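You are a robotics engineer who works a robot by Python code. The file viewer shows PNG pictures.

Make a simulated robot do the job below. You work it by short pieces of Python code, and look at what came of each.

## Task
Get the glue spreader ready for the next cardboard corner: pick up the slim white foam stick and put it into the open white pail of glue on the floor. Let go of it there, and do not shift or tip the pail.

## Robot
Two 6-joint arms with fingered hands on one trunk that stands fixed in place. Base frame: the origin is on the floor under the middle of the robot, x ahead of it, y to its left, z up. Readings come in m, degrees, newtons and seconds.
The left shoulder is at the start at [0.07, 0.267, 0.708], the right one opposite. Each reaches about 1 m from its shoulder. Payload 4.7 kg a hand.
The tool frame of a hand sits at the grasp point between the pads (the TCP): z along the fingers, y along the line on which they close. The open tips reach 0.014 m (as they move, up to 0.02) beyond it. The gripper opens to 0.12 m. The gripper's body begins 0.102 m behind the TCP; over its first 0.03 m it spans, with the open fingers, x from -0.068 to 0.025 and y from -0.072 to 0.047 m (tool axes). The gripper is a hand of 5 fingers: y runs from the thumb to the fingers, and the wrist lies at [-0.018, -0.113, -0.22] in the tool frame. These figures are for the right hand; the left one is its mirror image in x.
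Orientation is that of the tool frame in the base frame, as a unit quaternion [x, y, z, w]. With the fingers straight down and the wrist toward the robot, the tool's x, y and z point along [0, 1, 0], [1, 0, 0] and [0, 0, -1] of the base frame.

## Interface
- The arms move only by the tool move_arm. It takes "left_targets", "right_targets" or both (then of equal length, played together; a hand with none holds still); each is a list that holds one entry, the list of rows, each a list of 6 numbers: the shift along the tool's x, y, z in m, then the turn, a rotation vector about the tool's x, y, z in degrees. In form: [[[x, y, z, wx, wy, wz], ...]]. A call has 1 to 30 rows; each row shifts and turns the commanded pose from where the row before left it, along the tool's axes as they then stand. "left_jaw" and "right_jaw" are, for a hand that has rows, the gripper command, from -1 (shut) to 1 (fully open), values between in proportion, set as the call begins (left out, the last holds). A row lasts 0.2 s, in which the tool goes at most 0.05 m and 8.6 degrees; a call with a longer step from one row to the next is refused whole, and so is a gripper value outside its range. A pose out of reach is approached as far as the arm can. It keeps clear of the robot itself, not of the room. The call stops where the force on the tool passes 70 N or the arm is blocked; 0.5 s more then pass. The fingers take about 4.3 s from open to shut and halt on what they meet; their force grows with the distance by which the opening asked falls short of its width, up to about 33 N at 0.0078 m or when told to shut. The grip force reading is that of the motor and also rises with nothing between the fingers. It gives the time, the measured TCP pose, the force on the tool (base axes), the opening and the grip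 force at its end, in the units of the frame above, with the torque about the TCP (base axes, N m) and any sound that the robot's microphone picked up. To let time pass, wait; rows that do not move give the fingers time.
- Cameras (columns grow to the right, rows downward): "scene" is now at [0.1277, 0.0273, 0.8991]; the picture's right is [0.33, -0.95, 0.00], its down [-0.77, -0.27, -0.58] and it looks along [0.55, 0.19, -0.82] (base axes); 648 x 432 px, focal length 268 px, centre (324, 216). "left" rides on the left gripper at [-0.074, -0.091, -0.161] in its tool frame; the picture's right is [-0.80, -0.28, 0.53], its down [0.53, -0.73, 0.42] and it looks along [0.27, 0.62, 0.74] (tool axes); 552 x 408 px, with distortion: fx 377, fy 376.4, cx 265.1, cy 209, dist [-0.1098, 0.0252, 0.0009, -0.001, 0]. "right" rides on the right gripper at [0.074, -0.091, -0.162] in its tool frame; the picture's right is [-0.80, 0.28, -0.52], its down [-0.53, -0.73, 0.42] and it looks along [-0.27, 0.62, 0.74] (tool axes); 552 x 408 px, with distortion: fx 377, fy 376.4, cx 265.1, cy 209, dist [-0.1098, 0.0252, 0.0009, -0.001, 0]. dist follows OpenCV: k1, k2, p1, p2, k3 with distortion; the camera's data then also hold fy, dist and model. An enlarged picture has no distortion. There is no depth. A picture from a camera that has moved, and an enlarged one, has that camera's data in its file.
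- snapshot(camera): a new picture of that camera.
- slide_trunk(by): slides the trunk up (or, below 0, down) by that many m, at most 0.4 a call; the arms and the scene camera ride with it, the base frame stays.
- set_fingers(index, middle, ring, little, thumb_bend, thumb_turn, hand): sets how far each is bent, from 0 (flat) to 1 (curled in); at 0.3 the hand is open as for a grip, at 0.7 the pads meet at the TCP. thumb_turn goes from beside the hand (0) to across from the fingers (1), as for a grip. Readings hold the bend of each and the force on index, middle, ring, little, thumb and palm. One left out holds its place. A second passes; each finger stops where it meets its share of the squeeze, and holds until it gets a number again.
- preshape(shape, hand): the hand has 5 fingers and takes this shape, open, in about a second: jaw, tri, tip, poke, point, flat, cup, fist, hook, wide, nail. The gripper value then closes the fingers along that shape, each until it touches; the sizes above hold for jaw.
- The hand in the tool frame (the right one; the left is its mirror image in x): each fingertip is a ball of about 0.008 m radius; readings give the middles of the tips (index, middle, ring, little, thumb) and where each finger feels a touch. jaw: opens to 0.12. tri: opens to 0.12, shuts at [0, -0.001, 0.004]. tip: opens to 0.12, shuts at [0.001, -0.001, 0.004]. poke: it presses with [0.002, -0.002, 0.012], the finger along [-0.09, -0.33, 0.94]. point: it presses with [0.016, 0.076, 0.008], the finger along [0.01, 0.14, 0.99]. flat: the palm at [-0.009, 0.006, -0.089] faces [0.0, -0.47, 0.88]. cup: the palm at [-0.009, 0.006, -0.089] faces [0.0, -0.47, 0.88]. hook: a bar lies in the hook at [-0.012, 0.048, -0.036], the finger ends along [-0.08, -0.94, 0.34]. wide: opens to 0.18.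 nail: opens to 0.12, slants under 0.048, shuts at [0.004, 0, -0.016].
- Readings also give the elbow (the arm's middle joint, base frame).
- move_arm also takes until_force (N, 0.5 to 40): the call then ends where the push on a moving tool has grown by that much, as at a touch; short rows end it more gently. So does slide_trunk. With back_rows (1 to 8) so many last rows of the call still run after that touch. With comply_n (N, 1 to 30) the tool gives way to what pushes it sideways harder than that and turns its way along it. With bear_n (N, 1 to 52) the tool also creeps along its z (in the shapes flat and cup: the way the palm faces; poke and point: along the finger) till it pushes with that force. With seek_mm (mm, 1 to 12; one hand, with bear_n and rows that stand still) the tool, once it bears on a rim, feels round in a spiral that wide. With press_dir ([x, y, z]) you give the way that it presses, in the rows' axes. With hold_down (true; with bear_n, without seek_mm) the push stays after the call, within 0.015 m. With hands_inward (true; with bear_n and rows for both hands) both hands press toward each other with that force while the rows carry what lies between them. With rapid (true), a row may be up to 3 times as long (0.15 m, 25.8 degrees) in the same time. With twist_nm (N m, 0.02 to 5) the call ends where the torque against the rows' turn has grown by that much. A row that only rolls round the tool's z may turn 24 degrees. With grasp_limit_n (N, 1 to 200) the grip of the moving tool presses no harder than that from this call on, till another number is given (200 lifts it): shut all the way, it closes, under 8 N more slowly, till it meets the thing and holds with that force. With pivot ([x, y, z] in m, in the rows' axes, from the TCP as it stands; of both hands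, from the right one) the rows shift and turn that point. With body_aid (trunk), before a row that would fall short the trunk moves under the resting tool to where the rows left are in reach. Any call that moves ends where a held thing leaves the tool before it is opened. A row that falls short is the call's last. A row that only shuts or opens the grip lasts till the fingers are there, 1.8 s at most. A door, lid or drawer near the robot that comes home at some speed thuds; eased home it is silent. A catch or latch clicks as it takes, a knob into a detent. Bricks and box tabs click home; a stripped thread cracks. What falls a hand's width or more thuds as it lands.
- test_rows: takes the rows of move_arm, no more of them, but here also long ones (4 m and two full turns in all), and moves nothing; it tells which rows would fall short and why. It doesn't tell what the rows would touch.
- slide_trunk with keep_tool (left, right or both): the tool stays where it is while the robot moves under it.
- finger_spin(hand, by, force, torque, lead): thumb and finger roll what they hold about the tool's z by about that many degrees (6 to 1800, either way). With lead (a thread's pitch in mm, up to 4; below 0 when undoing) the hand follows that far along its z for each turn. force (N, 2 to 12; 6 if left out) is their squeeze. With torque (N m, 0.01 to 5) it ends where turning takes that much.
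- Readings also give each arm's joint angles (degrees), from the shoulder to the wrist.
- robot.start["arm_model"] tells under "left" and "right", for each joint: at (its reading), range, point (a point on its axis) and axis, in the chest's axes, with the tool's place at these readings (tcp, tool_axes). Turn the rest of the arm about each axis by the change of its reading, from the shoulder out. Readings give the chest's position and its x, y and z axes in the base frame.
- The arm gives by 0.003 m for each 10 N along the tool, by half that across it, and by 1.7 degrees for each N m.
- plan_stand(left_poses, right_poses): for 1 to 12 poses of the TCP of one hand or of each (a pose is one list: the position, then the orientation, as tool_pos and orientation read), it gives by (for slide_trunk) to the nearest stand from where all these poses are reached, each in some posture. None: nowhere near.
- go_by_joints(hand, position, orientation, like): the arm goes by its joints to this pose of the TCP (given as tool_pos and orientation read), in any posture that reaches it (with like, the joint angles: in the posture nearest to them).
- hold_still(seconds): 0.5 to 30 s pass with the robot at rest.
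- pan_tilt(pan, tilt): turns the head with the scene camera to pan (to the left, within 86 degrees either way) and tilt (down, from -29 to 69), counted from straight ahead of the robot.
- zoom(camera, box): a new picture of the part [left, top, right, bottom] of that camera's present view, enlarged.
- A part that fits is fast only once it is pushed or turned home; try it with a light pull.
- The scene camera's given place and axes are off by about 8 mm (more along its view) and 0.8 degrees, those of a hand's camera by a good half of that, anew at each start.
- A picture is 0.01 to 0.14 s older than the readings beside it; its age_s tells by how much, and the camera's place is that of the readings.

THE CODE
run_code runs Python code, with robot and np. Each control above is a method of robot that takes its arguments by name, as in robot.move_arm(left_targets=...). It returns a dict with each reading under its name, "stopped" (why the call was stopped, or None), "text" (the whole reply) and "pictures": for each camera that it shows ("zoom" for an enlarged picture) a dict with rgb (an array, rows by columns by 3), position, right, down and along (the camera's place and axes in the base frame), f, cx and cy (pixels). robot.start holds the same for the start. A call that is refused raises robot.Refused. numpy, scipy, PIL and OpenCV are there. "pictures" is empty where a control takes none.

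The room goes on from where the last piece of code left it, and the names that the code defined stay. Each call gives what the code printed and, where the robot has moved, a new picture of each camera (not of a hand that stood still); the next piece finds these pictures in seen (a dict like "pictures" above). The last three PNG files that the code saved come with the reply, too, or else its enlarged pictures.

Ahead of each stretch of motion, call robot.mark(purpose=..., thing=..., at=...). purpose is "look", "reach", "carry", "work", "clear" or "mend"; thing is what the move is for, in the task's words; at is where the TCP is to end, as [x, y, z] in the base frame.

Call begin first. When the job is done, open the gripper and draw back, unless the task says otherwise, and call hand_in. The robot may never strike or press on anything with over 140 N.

Request:
begin()

```text
The code runs in /workdir/runs/start0.
t: 0.0
left_tool_pos: [0.469, 0.406, 0.3408]
left_orientation: [0.707, 0.707, -0.001, 0.0]
left_force: [0.0, -0.4, 0.3]
left_moment: [-0.01, -0.02, 0.01]
left_opening: 0.1196
left_grasp_force: 0.1
left_shape: jaw
left_bend: [0.3, 0.3, 0.3, 0.3, 0.3, 0.97]
left_finger forces: [0.0, 0.0, 0.1, 0.0, 0.0, 0.1]
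left_fingertips: [[-0.0072, 0.0673, 0.0039], [0.013, 0.0683, 0.0055], [0.033, 0.0691, -0.0004], [0.0514, 0.0674, -0.0218], [-0.0006, -0.0692, 0.0036]]
left_joint angles: [0.6, 46.8, 0.0, 136.0, 35.7, -89.0, 31.8]
left_elbow: [0.1051, 0.5793, 0.4173]
right_tool_pos: [0.7148, -0.0765, 0.5112]
right_orientation: [0.707, 0.707, 0.0, 0.0]
right_force: [-1.0, -0.1, 0.2]
right_moment: [0.06, 0.01, -0.01]
right_opening: 0.1193
right_grasp_force: 0.0
right_shape: jaw
right_bend: [0.3, 0.3, 0.3, 0.3, 0.3, 0.97]
right_finger forces: [0.0, 0.1, 0.1, 0.1, 0.0, 0.0]
right_fingertips: [[0.0069, 0.0673, 0.0035], [-0.0134, 0.0678, 0.0049], [-0.0336, 0.0681, -0.0003], [-0.051, 0.0662, -0.022], [0.0, -0.0699, 0.0033]]
right_joint angles: [53.3, -5.6, 0.0, 100.1, -9.3, -114.4, 12.5]
right_elbow: [0.4231, -0.1683, 0.4689]
trunk travel left (down, up): [-0.184, 0.756]
chest position: [0.0026, 0.0011, 0.7069]
chest axes: [[1.0, 0.0004, -0.0036], [-0.0004, 1.0, -0.0018], [0.0036, 0.0018, 1.0]]
head pan, tilt: [19.0, 54.4]
at 0 s; pictures: scene, right, left
```

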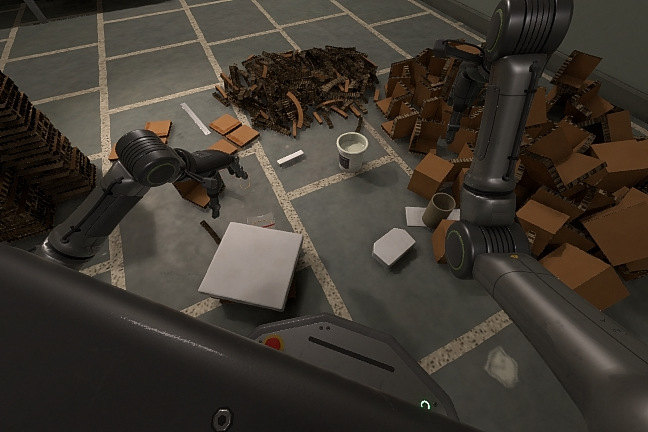

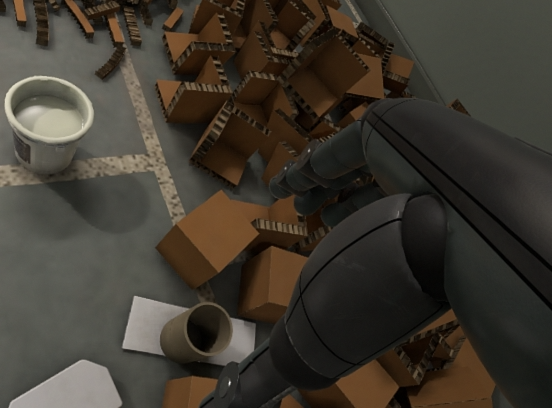

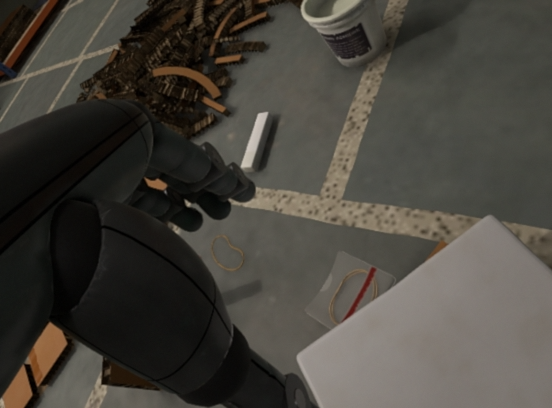

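```python
import json
print(robot.start.keys())
for k,p in robot.start['pictures'].items():
    print(k,{a:(b if a!='rgb' else b.shape) for a,b in p.items()})
print(json.dumps(robot.start['arm_model'],default=str))
z1=robot.zoom(camera='scene',box=[260,110,380,190])
z2=robot.zoom(camera='left',box=[205,90,315,190])
z3=robot.zoom(camera='scene',box=[130,60,430,260])
for z in (z1,z2,z3):
    print({a:(b if a!='rgb' else b.shape) for a,b in z['pictures']['zoom'].items()})
```

```text
dict_keys(['stopped', 'text', 't', 'left_tool_pos', 'left_orientation', 'left_force', 'left_moment', 'left_opening', 'left_grasp_force', 'left_shape', 'left_bend', 'left_finger forces', 'left_fingertips', 'left_joint angles', 'left_elbow', 'right_tool_pos', 'right_orientation', 'right_force', 'right_moment', 'right_opening', 'right_grasp_force', 'right_shape', 'right_bend', 'right_finger forces', 'right_fingertips', 'right_joint angles', 'right_elbow', 'trunk travel left (down, up)', 'chest position', 'chest axes', 'head pan, tilt', 'pictures', 'arm_model'])
scene {'position': array([0.1277, 0.0273, 0.8991]), 'right': array([ 3.261e-01, -9.453e-01,  5.000e-04]), 'down': array([-0.7705, -0.2662, -0.5792]), 'along': array([ 0.5477,  0.1885, -0.8152]), 'f': 268.1, 'cx': 324.0, 'cy': 216.0, 'age_s': 0.115, 'rgb': (432, 648, 3)}
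right {'position': array([ 0.6247, -0.003 ,  0.6715]), 'right': array([ 0.2801, -0.8034,  0.5255]), 'down': array([-0.7333, -0.5323, -0.4231]), 'along': array([ 0.6197, -0.2668, -0.7381]), 'f': 377.0, 'cx': 265.1, 'cy': 209.0, 'fy': 376.4, 'dist': array([-0.1098,  0.0252,  0.0009, -0.001 ,  0.    ]), 'model': 'radial', 'age_s': 0.118, 'rgb': (408, 552, 3)}
left {'position': array([0.3787, 0.3316, 0.5009]), 'right': array([-0.2785, -0.8051, -0.5236]), 'down': array([-0.7348,  0.5298, -0.4237]), 'along': array([ 0.6186,  0.2666, -0.7391]), 'f': 377.0, 'cx': 265.1, 'cy': 209.0, 'fy': 376.4, 'dist': array([-0.1098,  0.0252,  0.0009, -0.001 ,  0.    ]), 'model': 'radial', 'age_s': 0.111, 'rgb': (408, 552, 3)}
{"left": {"at": [0.6, 46.8, 0.0, 136.03, 35.71, -89.04, 31.78], "range": [[-66.0, 170.0], [-23.0, 147.0], [0.0, 0.0], [2.0, 144.0], [-164.0, 164.0], [-115.0, 115.0], [-172.0, 172.0]], "point": [[0.0675, 0.19, 0.0009], [0.0677, 0.2655, 0.0011], [0.0692, 0.3591, -0.0864], [0.105, 0.5772, -0.2902], [0.2002, 0.5385, -0.2529], [0.3522, 0.4215, -0.1418], [0.3856, 0.4216, -0.1855]], "axis": [[0.0011, -0.9548, -0.2972], [0.9999, -0.0031, 0.0136], [0.0, 0.0, 0.0], [0.0078, -0.6832, -0.7302], [-0.6859, 0.5277, -0.5011], [-0.4184, -0.8494, -0.3218], [-0.6068, -0.0022, 0.7948]], "slides": [false, false, false, false, false, false, false], "tcp": [0.467, 0.4043, -0.3615], "tool_axes": [[-0.0003, 1.0, 0.0026], [1.0, 0.0003, 0.0063], [0.0063, 0.0026, -1.0]]}, "right": {"at": [53.27, -5.61, 0.0, 100.12, -9.25, -114.41, 12.53], "range": [[-66.0, 170.0], [-23.0, 147.0], [0.0, 0.0], [2.0, 144.0], [-164.0, 164.0], [-115.0, 115.0], [-172.0, 172.0]], "point": [[0.0675, -0.1926, 0.0002], [0.0853, -0.2655, 0.0087], [0.1803, -0.2388, -0.073], [0.4211, -0.1688, -0.2388], [0.4956, -0.1405, -0.1642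], [0.5967, -0.0972, 0.0283], [0.63, -0.0971, -0.0154]], "axis": [[-0.0011, -0.9559, 0.2938], [-0.5952, -0.2355, -0.7683], [0.0, 0.0, 0.0], [0.3104, -0.9493, 0.0504], [0.4557, 0.1952, 0.8685], [0.1723, -0.9766, 0.1291], [0.6069, 0.002, -0.7948]], "slides": [false, false, false, false, false, false, false], "tcp": [0.7115, -0.0788, -0.1912], "tool_axes": [[0.0002, 1.0, 0.0027], [1.0, -0.0002, 0.0064], [0.0064, 0.0027, -1.0]]}}
{'position': array([0.1277, 0.0273, 0.8991]), 'right': array([ 3.261e-01, -9.453e-01,  5.000e-04]), 'down': array([-0.7705, -0.2662, -0.5792]), 'along': array([ 0.5477,  0.1885, -0.8152]), 'f': 1447.5, 'cx': 345.6, 'cy': 572.4, 'age_s': 0.115, 'rgb': (432, 648, 3)}
{'position': array([0.3787, 0.3316, 0.5009]), 'right': array([-0.2785, -0.8051, -0.5236]), 'down': array([-0.7348,  0.5298, -0.4237]), 'along': array([ 0.6186,  0.2666, -0.7391]), 'f': 1520.4, 'cx': 296.6, 'cy': 487.4, 'age_s': 0.111, 'rgb': (411, 552, 3)}
{'position': array([0.1277, 0.0273, 0.8991]), 'right': array([ 3.261e-01, -9.453e-01,  5.000e-04]), 'down': array([-0.7705, -0.2662, -0.5792]), 'along': array([ 0.5477,  0.1885, -0.8152]), 'f': 579.0, 'cx': 419.0, 'cy': 337.0, 'age_s': 0.115, 'rgb': (432, 648, 3)}
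at 0 s; pictures: 002_zoom.png, 003_zoom.png, 004_zoom.png
```

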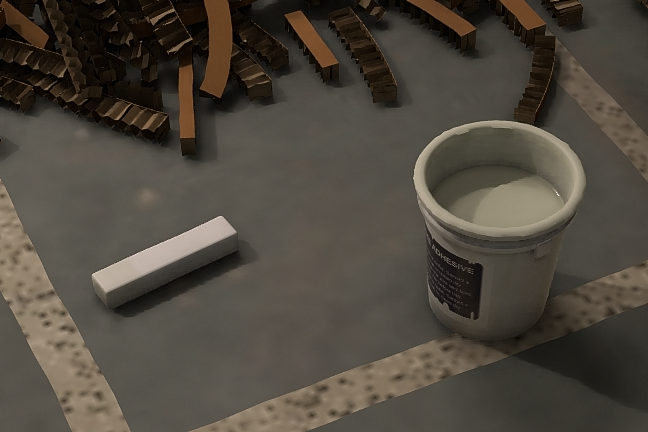

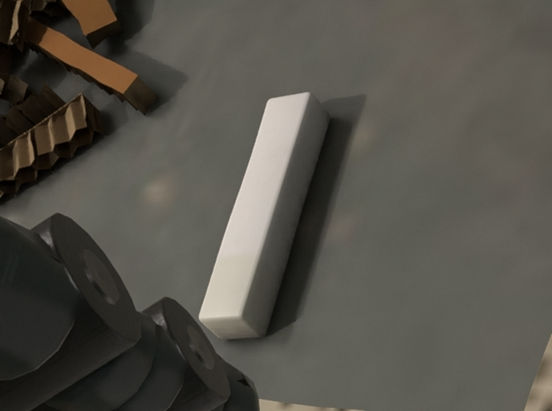

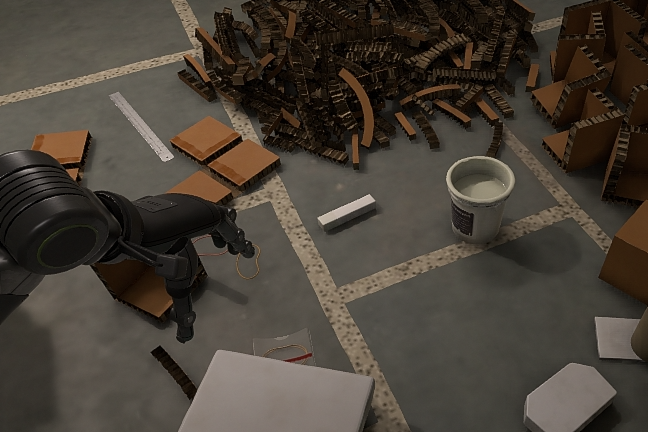

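```python
import cv2
from scipy.spatial.transform import Rotation as Rot
from PIL import Image
def ray(p,u,v):
    if 'dist' in p and p.get('dist') is not None:
        K=np.array([[p['f'],0,p['cx']],[0,p.get('fy',p['f']),p['cy']],[0,0,1]])
        x,y=cv2.undistortPoints(np.array([[[u,v]]],float),K,np.array(p['dist']))[0,0]
    else:
        x=(u-p['cx'])/p['f']; y=(v-p['cy'])/p['f']
    d=x*np.array(p['right'])+y*np.array(p['down'])+np.array(p['along'])
    return np.array(p['position']),d/np.linalg.norm(d)
def onz(p,u,v,z=0):
    o,d=ray(p,u,v); return o+d*(z-o[2])/d[2]
def tri(*rs):
    A=np.zeros((3,3));b=np.zeros(3)
    for o,d in rs:
        M=np.eye(3)-np.outer(d,d);A+=M;b+=M@o
    x=np.linalg.solve(A,b)
    return x,[np.linalg.norm(np.cross(x-o,d)) for o,d in rs]
def proj(p,X):
    X=np.atleast_2d(X)-p['position']
    c=np.stack([X@p['right'],X@p['down'],X@p['along']],1)
    if 'dist' in p and p.get('dist') is not None:
        K=np.array([[p['f'],0,p['cx']],[0,p.get('fy',p['f']),p['cy']],[0,0,1]])
        return cv2.projectPoints(c,np.zeros(3),np.zeros(3),K,np.array(p['dist']))[0][:,0]
    return np.stack([p['cx']+p['f']*c[:,0]/c[:,2],p['cy']+p['f']*c[:,1]/c[:,2]],1)
np.set_printoptions(precision=4,suppress=True)
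S1=z1['pictures']['zoom'];L1=z2['pictures']['zoom']
sp={'far_L':(92,274),'near_L':(106,292),'far_R':(221,215),'near_R':(237,232),'nearLb':(109,309)}
lp={'far_L':(199,318),'near_L':(241,318),'far_R':(268,98),'near_R':(311,92),'nearLb':(264,336)}
for k in sp:
    print(k,tri(ray(S1,*sp[k]),ray(L1,*lp[k])),onz(S1,*sp[k],0.02),onz(L1,*lp[k],0.02))
print(onz(S1,109,309),onz(L1,264,336))
za=robot.zoom(camera='scene',box=[321,125,383,175]);zb=robot.zoom(camera='right',box=[0,65,120,185]);zc=robot.zoom(camera='left',box=[290,0,400,80])
PS=za['pictures']['zoom'];PR=zb['pictures']['zoom'];PL=zc['pictures']['zoom']
for z in (PS,PR,PL):
    print({a:(b if a!='rgb' else b.shape) for a,b in z.items()})
```

```text
far_L (array([0.9431, 0.5392, 0.0039]), [np.float64(0.01655362512382421), np.float64(0.016553625123823995)]) [0.9481 0.544  0.02  ] [0.9035 0.521  0.02  ]
near_L (array([0.9198, 0.5153, 0.0101]), [np.float64(0.016914299494826594), np.float64(0.016914299494826618)]) [0.9316 0.5231 0.02  ] [0.8867 0.501  0.02  ]
far_R (array([1.0471, 0.4581, 0.0085]), [np.float64(0.01663237168455715), np.float64(0.01663237168455702)]) [1.056  0.4662 0.02  ] [1.0078 0.4448 0.02  ]
near_R (array([1.0265, 0.4349, 0.0116]), [np.float64(0.017023753968919992), np.float64(0.01702375396892005)]) [1.0397 0.4442 0.02  ] [0.991  0.4235 0.02  ]
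nearLb (array([0.9092, 0.5098, 0.0015]), [np.float64(0.016763235444957898), np.float64(0.016763235444958034)]) [0.9136 0.5121 0.02  ] [0.8681 0.4937 0.02  ]
[0.9315 0.5231 0.    ] [0.8884 0.5004 0.    ]
{'position': array([0.1277, 0.0273, 0.8991]), 'right': array([ 0.3261, -0.9453,  0.0005]), 'down': array([-0.7705, -0.2662, -0.5792]), 'along': array([ 0.5477,  0.1885, -0.8152]), 'f': 2316.1, 'cx': 82.1, 'cy': 786.2, 'age_s': 0.115, 'rgb': (432, 648, 3)}
{'position': array([ 0.6247, -0.003 ,  0.6715]), 'right': array([ 0.2801, -0.8034,  0.5255]), 'down': array([-0.7333, -0.5323, -0.4231]), 'along': array([ 0.6197, -0.2668, -0.7381]), 'f': 1189.4, 'cx': 955.7, 'cy': 487.9, 'age_s': 0.118, 'rgb': (411, 552, 3)}
{'position': array([0.3787, 0.3316, 0.5009]), 'right': array([-0.2785, -0.8051, -0.5236]), 'down': array([-0.7348,  0.5298, -0.4237]), 'along': array([ 0.6186,  0.2666, -0.7391]), 'f': 1737.8, 'cx': -109.8, 'cy': 1015.2, 'age_s': 0.111, 'rgb': (411, 552, 3)}
at 0 s; pictures: 005_zoom.png, 006_zoom.png, 007_zoom.png
```

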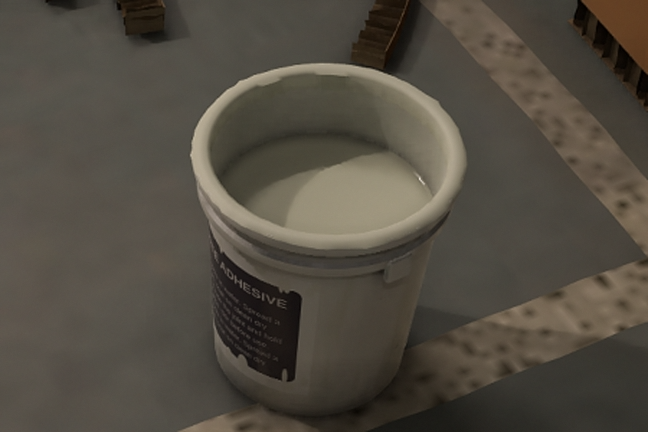

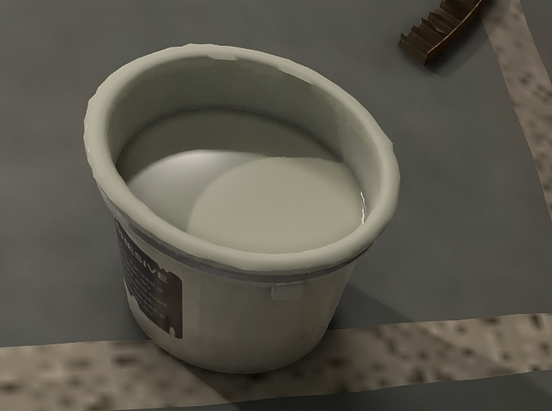

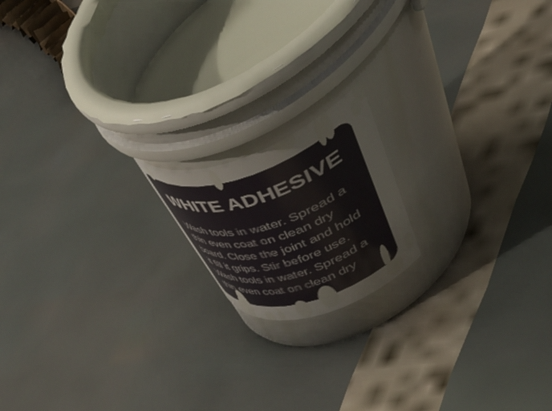

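```python
st=robot.start
S0=st['pictures']['scene'];L0=st['pictures']['left'];R0=st['pictures']['right']
def tips(r,h):
    R=Rot.from_quat(r[h+'_orientation']);return np.array(r[h+'_tool_pos'])+R.apply(np.array(r[h+'_fingertips']))
print('rim centre',tri(ray(PS,329,153),ray(PR,242,155)))
print('lug',tri(ray(PS,399,268),ray(PR,288,291)))
print('label TR',tri(ray(PS,300,291),ray(PR,182,277),ray(PL,351,123)),tri(ray(PR,182,277),ray(PL,351,123)))
print('label BR',tri(ray(PS,295,381),ray(PR,182,339),ray(PL,398,279)),tri(ray(PR,182,339),ray(PL,398,279)))
def draw(p,pts,name,col=(255,0,0),r=3):
    im=p['rgb'].copy()
    im=(255*(im/255.)**0.6).astype(np.uint8)
    for u,v in proj(p,pts): cv2.circle(im,(int(round(u)),int(round(v))),r,col,1)
    Image.fromarray(im).save(name)
HL=robot.zoom(camera='scene',box=[180,150,270,225])['pictures']['zoom']
HR=robot.zoom(camera='scene',box=[420,60,510,160])['pictures']['zoom']
draw(HL,tips(st,'left'),'a.png');draw(HR,tips(st,'right'),'b.png');draw(L0,tips(st,'left'),'c.png')
print(proj(HL,tips(st,'left')),proj(HR,tips(st,'right')))
```

```text
rim centre (array([0.9574, 0.188 , 0.2056]), [np.float64(0.009206483722494689), np.float64(0.009206483722494564)])
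lug (array([0.9272, 0.1445, 0.1781]), [np.float64(0.00788124428766868), np.float64(0.007881244287668671)])
label TR (array([0.9503, 0.1986, 0.1076]), [np.float64(0.019781646589934358), np.float64(0.007293272169932727), np.float64(0.01311773886731448)]) (array([0.95  , 0.1972, 0.0931]), [np.float64(0.0015851954198668927), np.float64(0.0015851954198668019)])
label BR (array([0.9604, 0.2012, 0.0334]), [np.float64(0.022287405943961208), np.float64(0.0067671134841441535), np.float64(0.016158148005408143)]) (array([0.9612, 0.2012, 0.0143]), [np.float64(0.0026905203370615137), np.float64(0.002690520337061262)])
[[446.2809 199.4857]
 [411.4029 190.2442]
 [373.02   171.0394]
 [325.2419 133.5752]
 [281.943  414.5666]] [[250.3259 231.7195]
 [286.4106 240.3739]
 [327.6069 238.9165]
 [378.3762 211.6884]
 [244.7669 387.1123]]
at 0 s; pictures: a.png, b.png, c.png
```

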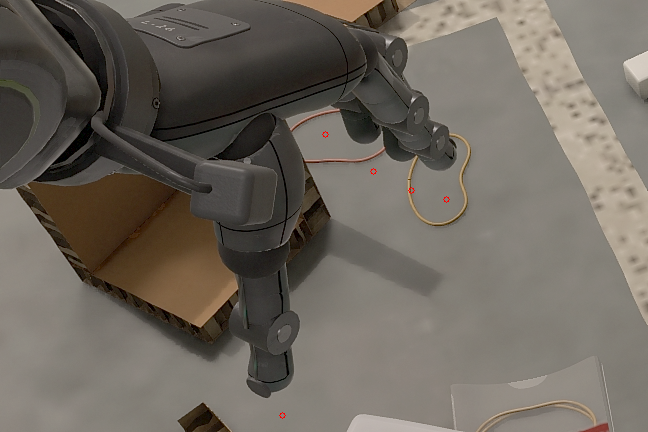

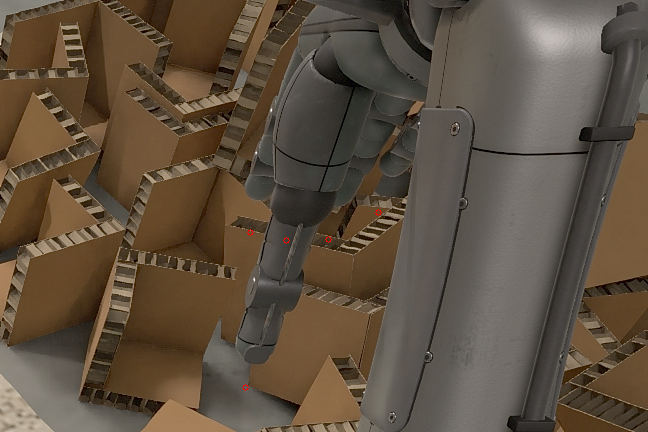

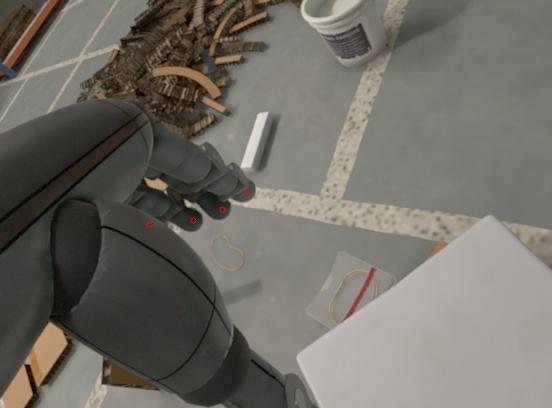

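```python
AM=st['arm_model']
def fk(h,q,full=False):
    m=AM[h];R=np.eye(3);t=np.zeros(3);pts=[]
    for i in range(7):
        a=np.array(m['axis'][i]);p=np.array(m['point'][i])
        pts.append(R@p+t)
        if np.linalg.norm(a)<.5: continue
        Ri=Rot.from_rotvec(a/np.linalg.norm(a)*np.radians(q[i]-m['at'][i])).as_matrix()
        t=t+R@(p-Ri@p);R=R@Ri
    P=R@np.array(m['tcp'])+t;T=R@np.array(m['tool_axes']).T
    return (P,T,np.array(pts)) if full else (P,T)
Rdown=np.array([[0,1,0],[1,0,0],[0,0,-1.]]).T
def ori(yaw,pitch,roll=0):
    # yaw about base z, pitch: fingers lean forward, roll about the forward axis
    return Rot.from_euler('ZYX',[yaw,-pitch,roll],degrees=True).as_matrix()@Rdown
def pose(p,R): return list(map(float,p))+list(map(float,Rot.from_matrix(R).as_quat()))
for p in ([0.94,0.47,0.016],[0.90,0.50,0.016]):
  for yaw in (0,54):
    for pitch in (0,20,35):
        r=robot.plan_stand(left_poses=[pose(p,ori(yaw,pitch))])
        print(p,yaw,pitch,r['text'])
```

```text
[0.94, 0.47, 0.016] 0 0 by: None
[0.94, 0.47, 0.016] 0 20 by: None
[0.94, 0.47, 0.016] 0 35 by: None
[0.94, 0.47, 0.016] 54 0 by: None
[0.94, 0.47, 0.016] 54 20 by: None
[0.94, 0.47, 0.016] 54 35 by: None
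[0.9, 0.5, 0.016] 0 0 by: None
[0.9, 0.5, 0.016] 0 20 by: None
[0.9, 0.5, 0.016] 0 35 by: None
[0.9, 0.5, 0.016] 54 0 by: None
[0.9, 0.5, 0.016] 54 20 by: None
[0.9, 0.5, 0.016] 54 35 by: None
at 0 s; pictures: scene
```

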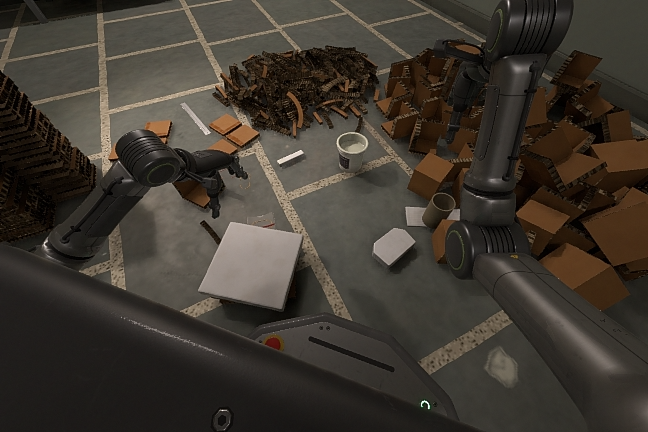

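```python
def big(p,name,s=2,g=0.7):
    im=(255*(p['rgb']/255.)**g).astype(np.uint8)
    Image.fromarray(cv2.resize(im,None,fx=s,fy=s,interpolation=cv2.INTER_CUBIC)).save(name)
def ortho(p,z=0,x0=0.45,x1=1.35,y0=-0.2,y1=0.8,res=0.001):
    xs=np.arange(x1,x0,-res);ys=np.arange(y1,y0,-res)
    X,Y=np.meshgrid(xs,ys,indexing='ij')
    P=np.stack([X.ravel(),Y.ravel(),np.full(X.size,z)],1)-p['position']
    c=np.stack([P@p['right'],P@p['down'],P@p['along']],1)
    x=c[:,0]/c[:,2];y=c[:,1]/c[:,2]
    if 'dist' in p:
        k1,k2,p1,p2,k3=p['dist'];r2=x*x+y*y;k=1+k1*r2+k2*r2*r2
        x,y=x*k+2*p1*x*y+p2*(r2+2*x*x),y*k+p1*(r2+2*y*y)+2*p2*x*y
    u=(p['cx']+p['f']*x).reshape(X.shape).astype(np.float32);v=(p['cy']+p.get('fy',p['f'])*y).reshape(X.shape).astype(np.float32)
    im=cv2.remap(p['rgb'],u,v,cv2.INTER_CUBIC)
    im=(255*(im/255.)**0.7).astype(np.uint8)
    for x in np.arange(np.ceil(x0*10)/10,x1,0.1):
        r=int((x1-x)/res);cv2.line(im,(0,r),(im.shape[1],r),(0,200,255),1);cv2.putText(im,'%.1f'%x,(2,r-2),0,0.4,(255,255,0))
    for y in np.arange(np.ceil(y0*10)/10,y1,0.1):
        c_=int((y1-y)/res);cv2.line(im,(c_,0),(c_,im.shape[0]),(0,200,255),1);cv2.putText(im,'%.1f'%y,(c_+2,12),0,0.4,(255,255,0))
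    return im
for p,n in ((S0,'a.png'),(L0,'b.png'),(R0,'c.png')): Image.fromarray(ortho(p)).save(n)
for pitch in (10,20,30,40):
    for x in (0.76,0.8,0.83,0.86,0.89,0.92):
        y=0.267+(x-0.07)*0.24
        print(pitch,x,robot.plan_stand(left_poses=[pose([x,y,0.016],ori(15,pitch))])['text'])
```

```text
10 0.76 by: -0.1
10 0.8 by: None
10 0.83 by: None
10 0.86 by: None
10 0.89 by: None
10 0.92 by: None
20 0.76 by: -0.1
20 0.8 by: -0.1
20 0.83 by: None
20 0.86 by: None
20 0.89 by: None
20 0.92 by: None
30 0.76 by: -0.1
30 0.8 by: -0.1
30 0.83 by: None
30 0.86 by: None
30 0.89 by: None
30 0.92 by: None
40 0.76 by: -0.1
40 0.8 by: None
40 0.83 by: None
40 0.86 by: None
40 0.89 by: None
40 0.92 by: None
at 0 s; pictures: scene, a.png, b.png, c.png
```

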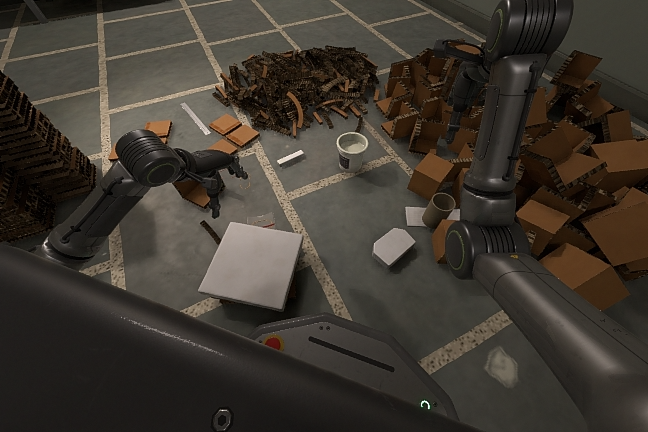

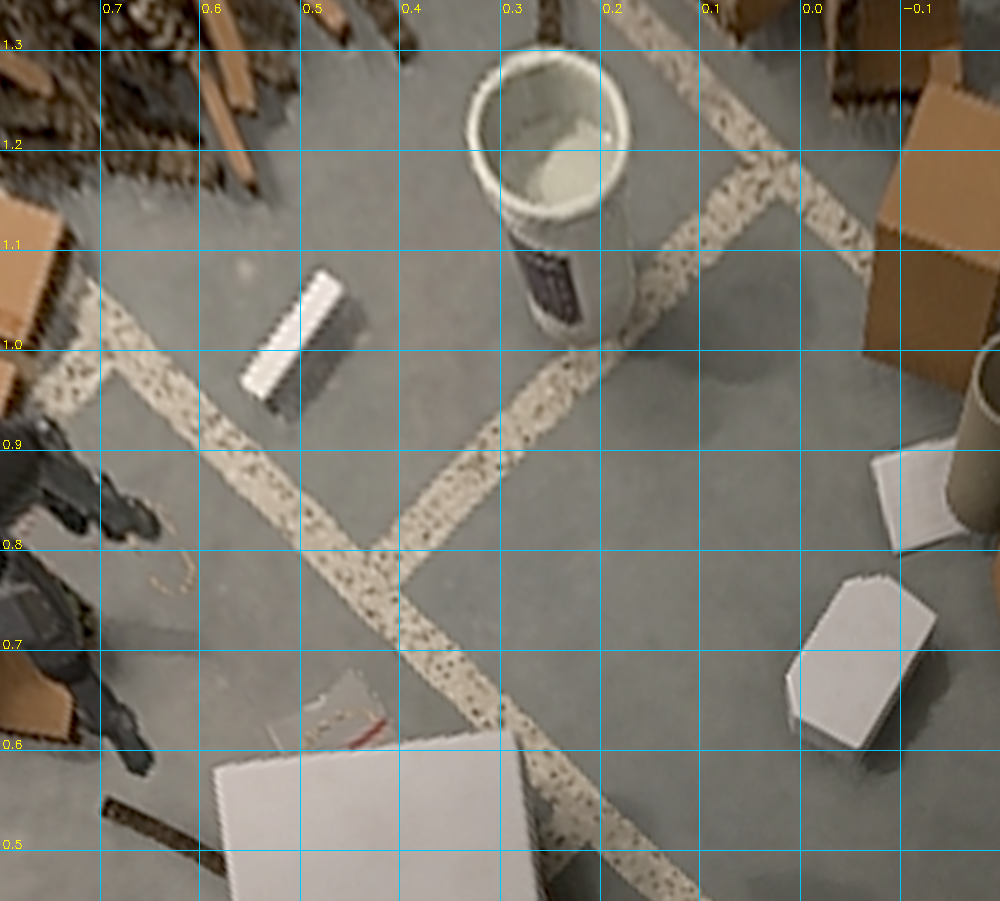

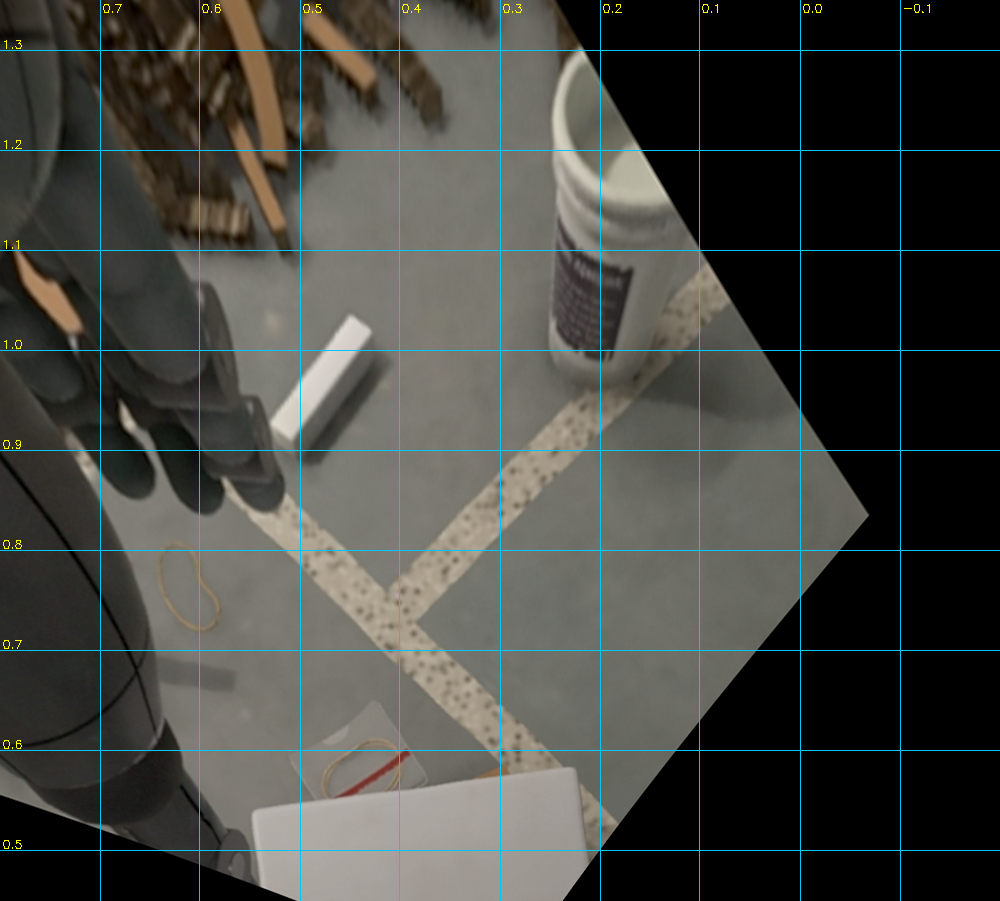

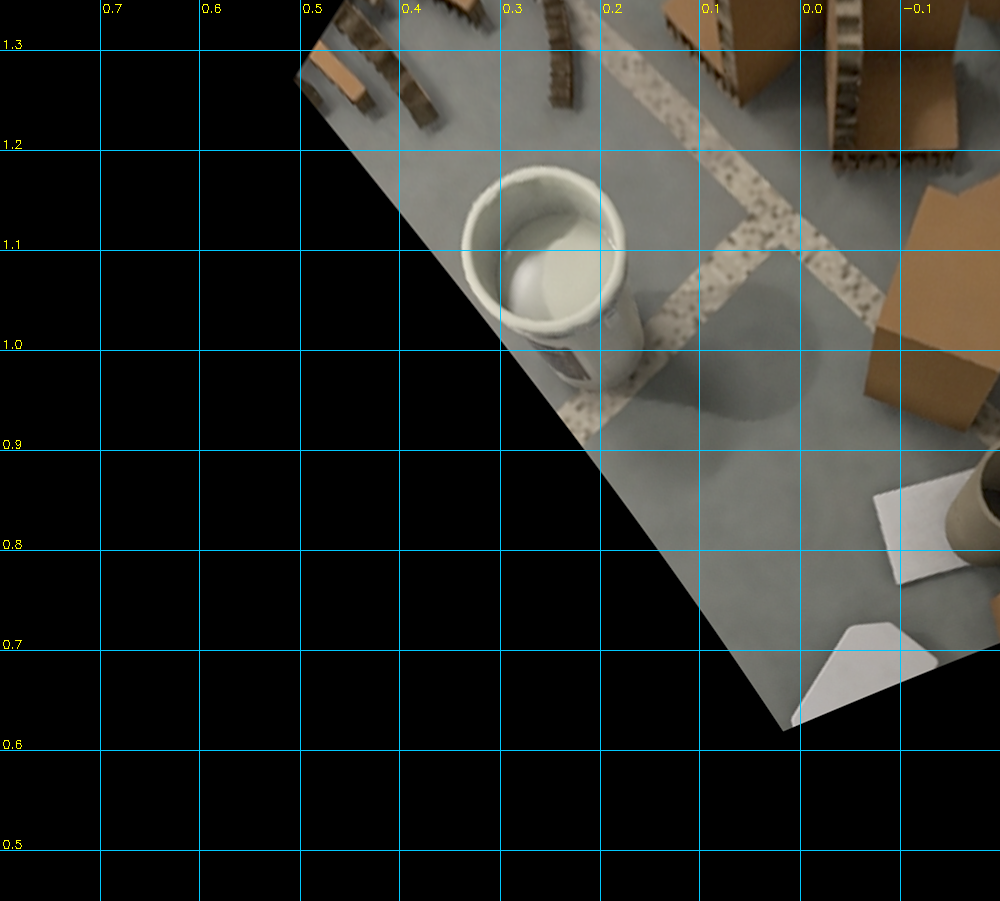

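```python
from scipy.optimize import minimize,least_squares
CP=np.array(st['chest position']);CA=np.array(st['chest axes']).T
def fkb(h,q,dz=0):
    P,T,pts=fk(h,q,True);o=CP+[0,0,dz]
    return o+CA@P,CA@T,o+pts@CA.T
print(fkb('left',st['left_joint angles'])[0],st['left_tool_pos'])
print(fkb('right',st['right_joint angles'])[0],st['right_tool_pos'])
lo=np.array(AM['left']['range'])[:,0];hi=np.array(AM['left']['range'])[:,1]
idx=[0,1,3,4,5,6]
def full(x):
    q=np.zeros(7);q[idx]=x;return q
rng=np.random.default_rng(0)
for name,tg in (('centre',[0.941,0.471,0.014]),('near end',[0.895,0.505,0.014]),('pail',[1.01,0.2,0.19])):
    best=[]
    for k in range(8):
        x0=np.array([60,10,20,rng.uniform(-100,100),rng.uniform(-60,60),rng.uniform(-150,150)])
        s=least_squares(lambda x:fkb('left',full(x),-0.184)[0]-tg,x0,bounds=(lo[idx],hi[idx]))
        P,T,_=fkb('left',full(s.x),-0.184)
        print(name,np.linalg.norm(s.fun).round(4),s.x.round(0),T[:,2].round(2),T[:,1].round(2))
```

```text
[0.4683 0.405  0.3429] [0.469, 0.406, 0.3408]
[ 0.7137 -0.078   0.5135] [0.7148, -0.0765, 0.5112]
centre 0.0148 [  53.   20.   10.   72.  -11. -171.] [ 0.8   0.57 -0.21] [ 0.36 -0.72 -0.6 ]
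centre 0.0148 [ 53.  20.  10. -91.   9.  10.] [ 0.72  0.62 -0.31] [ 0.5  -0.78 -0.38]
centre 0.0149 [ 53.  20.  10.  12.   5. -29.] [ 0.51  0.47 -0.72] [ 0.86 -0.34  0.38]
centre 0.0149 [  53.   20.   10.   90.   -8. -166.] [ 0.7   0.63 -0.35] [ 0.55 -0.78 -0.31]
centre 0.0148 [ 53.  20.  10.  -9. -16. 152.] [ 0.93 -0.21 -0.29] [-0.04  0.75 -0.66]
centre 0.0149 [ 53.  20.  10. -73.   7.   8.] [ 0.65  0.63 -0.42] [ 0.63 -0.76 -0.16]
centre 0.0148 [  53.   20.   10.   70.  -11. -171.] [ 0.81  0.55 -0.19] [ 0.33 -0.7  -0.63]
centre 0.0149 [ 53.  20.  10. -69.   7.   7.] [ 0.64  0.63 -0.44] [ 0.66 -0.75 -0.12]
near end 0.0 [ 40.  22.  28.  25. -13. 150.] [ 1.   -0.09  0.01] [ 0.05  0.39 -0.92]
near end 0.0 [43. 22. 16. 49. 11. 52.] [ 0.87 -0.3  -0.39] [0.33 0.94 0.01]
near end 0.0 [ 42.  21.  33.  21. -16. -86.] [ 0.59  0.69 -0.42] [ 0.65 -0.71 -0.25]
near end 0.0 [43. 25. 18. 78. -6. 36.] [ 0.82 -0.45 -0.36] [ 0.35  0.88 -0.31]
near end 0.0 [ 45.  21.   9.   3.   8. 172.] [ 0.99 -0.06  0.15] [ 0.16  0.41 -0.9 ]
near end 0.0 [ 45.  17.  19. -64. -10. -60.] [0.78 0.61 0.11] [ 0.38 -0.32 -0.87]
near end 0.0 [ 48.  24.  25.  -6. -29.  62.] [ 0.38 -0.1  -0.92] [0.65 0.74 0.19]
near end 0.0 [ 48.  27.  18.  80. -21. -94.] [ 0.46  0.29 -0.84] [ 0.84 -0.46  0.29]
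pail 0.0 [ 61.  12.  14. -35.  17.  79.] [ 0.66 -0.48 -0.58] [0.73 0.26 0.63]
pail 0.0 [  58.   10.   18.  -60.    6. -172.] [ 0.75 -0.66  0.07] [ 0.6   0.64 -0.48]
pail 0.0 [ 55.   8.  27.   6.  14. -14.] [ 0.86  0.09 -0.5 ] [ 0.5  -0.34  0.79]
pail 0.0 [  64.   12.   24.   60.  -33. -133.] [ 0.88  0.19 -0.43] [ 0.14 -0.98 -0.16]
pail 0.0 [  64.    3.   24.  -15.  -33. -123.] [0.94 0.33 0.01] [ 0.13 -0.34 -0.93]
pail 0.0 [ 63.  12.  26.  13. -28.  51.] [ 0.47 -0.48 -0.74] [0.82 0.55 0.16]
pail 0.0 [ 55.   4.  29. -81.  -1. -17.] [0.89 0.45 0.08] [ 0.45 -0.83 -0.33]
pail 0.0 [ 61.  13.  20. -79.  13. 126.] [ 0.59 -0.49 -0.65] [0.8  0.25 0.54]
at 0 s; pictures: none, as the robot has not moved
```

```python
def cur(r,h='left'):
    return np.array(r[h+'_tool_pos']),Rot.from_quat(r[h+'_orientation']).as_matrix()
def row(p0,R0,p1,R1):
    return [float(v) for v in np.r_[R0.T@(np.array(p1)-p0),np.degrees(Rot.from_matrix(R0.T@R1).as_rotvec())]]
p0,Rs=cur(st)
for p in ([0.85,0.49,0.014],[0.875,0.5,0.014],[0.895,0.505,0.014],[0.915,0.49,0.014],[0.941,0.471,0.014]):
    for (yaw,pitch) in ((15,30),):
        pp=np.array(p)+[0,0,0.184]
        r=robot.test_rows(left_targets=[[row(p0,Rs,pp,ori(yaw,pitch))]])
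        print(p,yaw,pitch,r['text'])
print(r.keys())
```

```text
[0.85, 0.49, 0.014] 15 30 every row is in reach
left fingertips at the last pose, as now bent (base frame): [[0.911, 0.498, 0.23], [0.906, 0.518, 0.23], [0.899, 0.537, 0.234], [0.882, 0.551, 0.252], [0.794, 0.474, 0.163]]
[0.875, 0.5, 0.014] 15 30 every row is in reach
left fingertips at the last pose, as now bent (base frame): [[0.936, 0.508, 0.23], [0.931, 0.528, 0.23], [0.924, 0.547, 0.234], [0.907, 0.561, 0.252], [0.819, 0.484, 0.163]]
[0.895, 0.505, 0.014] 15 30 every row is in reach
left fingertips at the last pose, as now bent (base frame): [[0.956, 0.513, 0.23], [0.951, 0.533, 0.23], [0.944, 0.552, 0.234], [0.927, 0.566, 0.252], [0.839, 0.489, 0.163]]
[0.915, 0.49, 0.014] 15 30 every row is in reach
left fingertips at the last pose, as now bent (base frame): [[0.976, 0.498, 0.23], [0.971, 0.518, 0.23], [0.964, 0.537, 0.234], [0.947, 0.551, 0.252], [0.859, 0.474, 0.163]]
[0.941, 0.471, 0.014] 15 30 left hand would fall short: row 1 (row 1: the arm is stretched; short by 0.018 m and 1.0 degrees; the last pose is in reach with the trunk moved by -0.05 m; with body_aid the robot looks for a place from which the rows are in reach)
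left fingertips at the last pose, as now bent (base frame): [[1.002, 0.479, 0.231], [0.997, 0.499, 0.23], [0.99, 0.518, 0.235], [0.973, 0.532, 0.253], [0.885, 0.455, 0.163]]
dict_keys(['stopped', 'text', 'left hand would fall short', 'left fingertips at the last pose, as now bent (base frame)', 'pictures'])
at 0 s; pictures: scene
```

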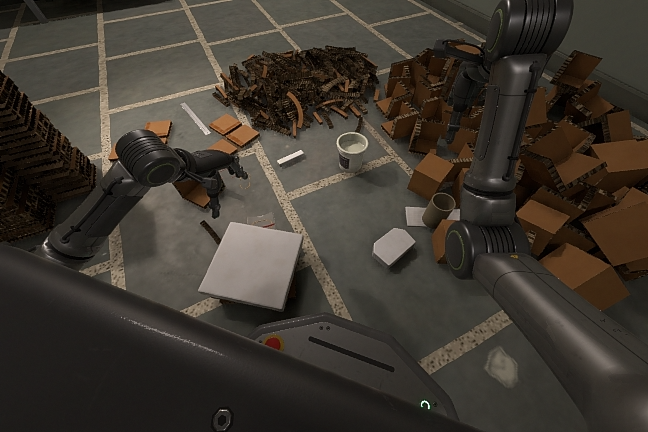

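```python
def orth_g(p,c,half,res=0.001):
    xs=c[0]+np.arange(half,-half-1e-9,-res);ys=c[1]+np.arange(half,-half-1e-9,-res)
    X,Y=np.meshgrid(xs,ys,indexing='ij')
    uv=proj(p,np.stack([X.ravel(),Y.ravel(),np.zeros(X.size)],1)).astype(np.float32)
    g=cv2.cvtColor(p['rgb'],cv2.COLOR_RGB2GRAY)
    return cv2.remap(g,uv[:,0].reshape(X.shape),uv[:,1].reshape(X.shape),cv2.INTER_CUBIC).astype(np.float32)
def zoom_at(cam,base,X,half):
    u,v=proj(base,X)[0];H,W=base['rgb'].shape[:2]
    return robot.zoom(camera=cam,box=[int(max(0,u-half)),int(max(0,v-half)),int(min(W,u+half)),int(min(H,v+half))])['pictures']['zoom']
def match(pa,ca,pb,cb,h=0.035,s=0.025):
    A=orth_g(pa,ca,h);B=orth_g(pb,cb,h+s)
    f=lambda I:cv2.GaussianBlur(I,(0,0),1.2)-cv2.GaussianBlur(I,(0,0),6)
    m=cv2.matchTemplate(f(B),f(A),cv2.TM_CCOEFF_NORMED);i,j=np.unravel_index(m.argmax(),m.shape)
    return np.array([cb[0]+s-i*0.001,cb[1]+s-j*0.001,0]),m.max()
obs=[]
for cam,base,cs in (('left',L0,[(0.74,0.40),(0.80,0.48),(0.65,0.335),(0.83,0.32),(0.91,0.24),(0.765,0.61)]),('right',R0,[(1.12,0.02),(1.04,0.11),(1.21,0.115),(1.28,0.18),(1.07,-0.03),(0.84,-0.075)])):
    for c in cs:
        X=np.array([*c,0.]);pa=zoom_at(cam,base,X,50)
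        g=X+[0.045,0.02,0];pb=zoom_at('scene',S0,g,36)
        Y,sc=match(pa,X,pb,g)
        print(cam,c,(Y-X)[:2],round(float(sc),2))
        if sc>0.55: obs.append((cam,pa,proj(pa,X)[0],pb,proj(pb,Y)[0]))
Image.fromarray(S0['rgb'][:8,:8]).save('a.png')
```

```text
left (0.74, 0.4) [0.034 0.017] 0.91
left (0.8, 0.48) [0.038 0.02 ] 0.94
left (0.65, 0.335) [0.03  0.015] 0.94
left (0.83, 0.32) [0.038 0.015] 0.91
left (0.91, 0.24) [0.04  0.014] 0.91
left (0.765, 0.61) [0.035 0.023] 0.36
right (1.12, 0.02) [0.049 0.002] 0.87
right (1.04, 0.11) [0.045 0.006] 0.9
right (1.21, 0.115) [0.056 0.005] 0.85
right (1.28, 0.18) [0.062 0.008] 0.73
right (1.07, -0.03) [0.046 0.001] 0.86
right (0.84, -0.075) [0.036 0.001] 0.99
at 0 s; pictures: a.png
```

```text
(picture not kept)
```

```python
def corr(p,e):
    C=np.stack([p['right'],p['down'],p['along']],1)
    C2=C@Rot.from_rotvec(e[3:]).as_matrix();q=dict(p)
    q['position']=p['position']+C@e[:3];q['right'],q['down'],q['along']=C2.T
    return q
tl=tips(st,'left');tr=tips(st,'right')
fobs=[('scene',HL,tl[0],(437,153),5),('scene',HL,tl[1],(401,145),5),('scene',HL,tl[2],(364,128),5),('scene',HL,tl[4],(270,374),6),('scene',HR,tr[4],(254,346),6),('scene',HR,tr[0],(260,187),5),
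      ('left',L0,tl[0],(243,189),3),('left',L0,tl[1],(219,208),3),('left',L0,tl[2],(190,220),3)]
def split(x): return {'scene':x[:6],'left':x[6:12],'right':x[12:18]}
def stickpts(s):
    c=np.array([s[0],s[1],0]);u=np.array([np.cos(s[2]),np.sin(s[2]),0]);n=np.array([-u[1],u[0],0]);L,W,H=s[3:6];z=np.array([0,0,H])
    return {'far_L':c-u*L/2+n*W/2+z,'near_L':c-u*L/2-n*W/2+z,'far_R':c+u*L/2+n*W/2+z,'near_R':c+u*L/2-n*W/2+z,'nearLb':c-u*L/2-n*W/2,'farLb':c-u*L/2+n*W/2,'nearRb':c+u*L/2-n*W/2,'farRb':c+u*L/2+n*W/2}
def res(x):
    E=split(x);r=[]
    for k,(sp_,sr) in {'scene':(0.007,0.7),'left':(0.004,0.35),'right':(0.004,0.35)}.items():
        r+=list(E[k][:3]/sp_)+list(np.degrees(E[k][3:])/sr)
    for cam,pa,ua,pb,ub in obs:
        r+=list((onz(corr(pa,E[cam]),*ua)-onz(corr(pb,E['scene']),*ub))[:2]/0.0012)
    for cam,p,X,uv,s in fobs: r+=list((proj(corr(p,E[cam]),X)[0]-uv)/s)
    P=stickpts(x[18:24])
    for k in sp:
        r+=list((proj(corr(S1,E['scene']),P[k])[0]-sp[k])/2)+list((proj(corr(L1,E['left']),P[k])[0]-lp[k])/2.5)
    return np.array(r)
sol=least_squares(res,np.r_[np.zeros(18),0.94,0.47,-0.63,0.128,0.026,0.025],loss='soft_l1')
E=split(sol.x);stick=sol.x[18:24]
for k in E: print(k,E[k][:3],np.degrees(E[k][3:]))
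print('stick',stick,np.degrees(stick[2]),'rms',np.sqrt(np.mean(sol.fun**2)),np.sqrt(np.diag(np.linalg.inv(sol.jac.T@sol.jac)))[18:])
PSc,PRc,PLc=corr(PS,E['scene']),corr(PR,E['right']),corr(PL,E['left'])
print(tri(ray(PSc,329,153),ray(PRc,242,155)))
def circ(c,r,z,n=72):
    a=np.linspace(0,2*np.pi,n,endpoint=False);return np.stack([c[0]+r*np.cos(a),c[1]+r*np.sin(a),np.full(n,z)],1)
rim=[(PSc,[(191,150),(467,165),(325,63),(240,82),(420,91),(330,249),(230,218),(425,226)]),(PRc,[(84,135),(400,180),(195,44),(300,66),(120,67),(370,115),(280,271),(160,232),(370,243)]),(PLc,[(63,60),(150,124),(250,100),(330,40),(90,108)])]
def rr(x): return np.array([np.linalg.norm(onz(p,*uv,x[2])[:2]-x[:2])-x[3] for p,l in rim for uv in l])
s2=least_squares(rr,[1.01,0.2,0.14,0.065]);pail=s2.x;print('pail',pail,np.abs(s2.fun).max())
for p,n in ((PSc,'a.png'),(PRc,'b.png'),(PLc,'c.png')):
    draw(p,np.r_[circ(pail,pail[3],pail[2]),circ(pail,pail[3]-0.01,pail[2]),circ(pail,0.052,pail[2]-0.035),circ(pail,0.05,0.002)],n,r=1)
```

```text
scene [0.0023 0.0027 0.0082] [-1.3662 -0.0859 -0.0076]
left [0.0022 0.001  0.0008] [ 0.0633 -0.1315  0.1609]
right [0.0003 0.0021 0.0012] [-0.1534  0.0613 -0.001 ]
stick [ 0.9471  0.4722 -0.6404  0.1287  0.026   0.0194] -36.69254507156247 rms 0.42391699432477775 [0.0036 0.0027 0.0116 0.0015 0.0013 0.0016]
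(array([0.9958, 0.2003, 0.1391]), [np.float64(2.5655266879400395e-05), np.float64(2.5655266879329153e-05)])
pail [1.0071 0.2019 0.1285 0.0665] 0.0033742220851282756
at 0 s; pictures: a.png, b.png, c.png
```

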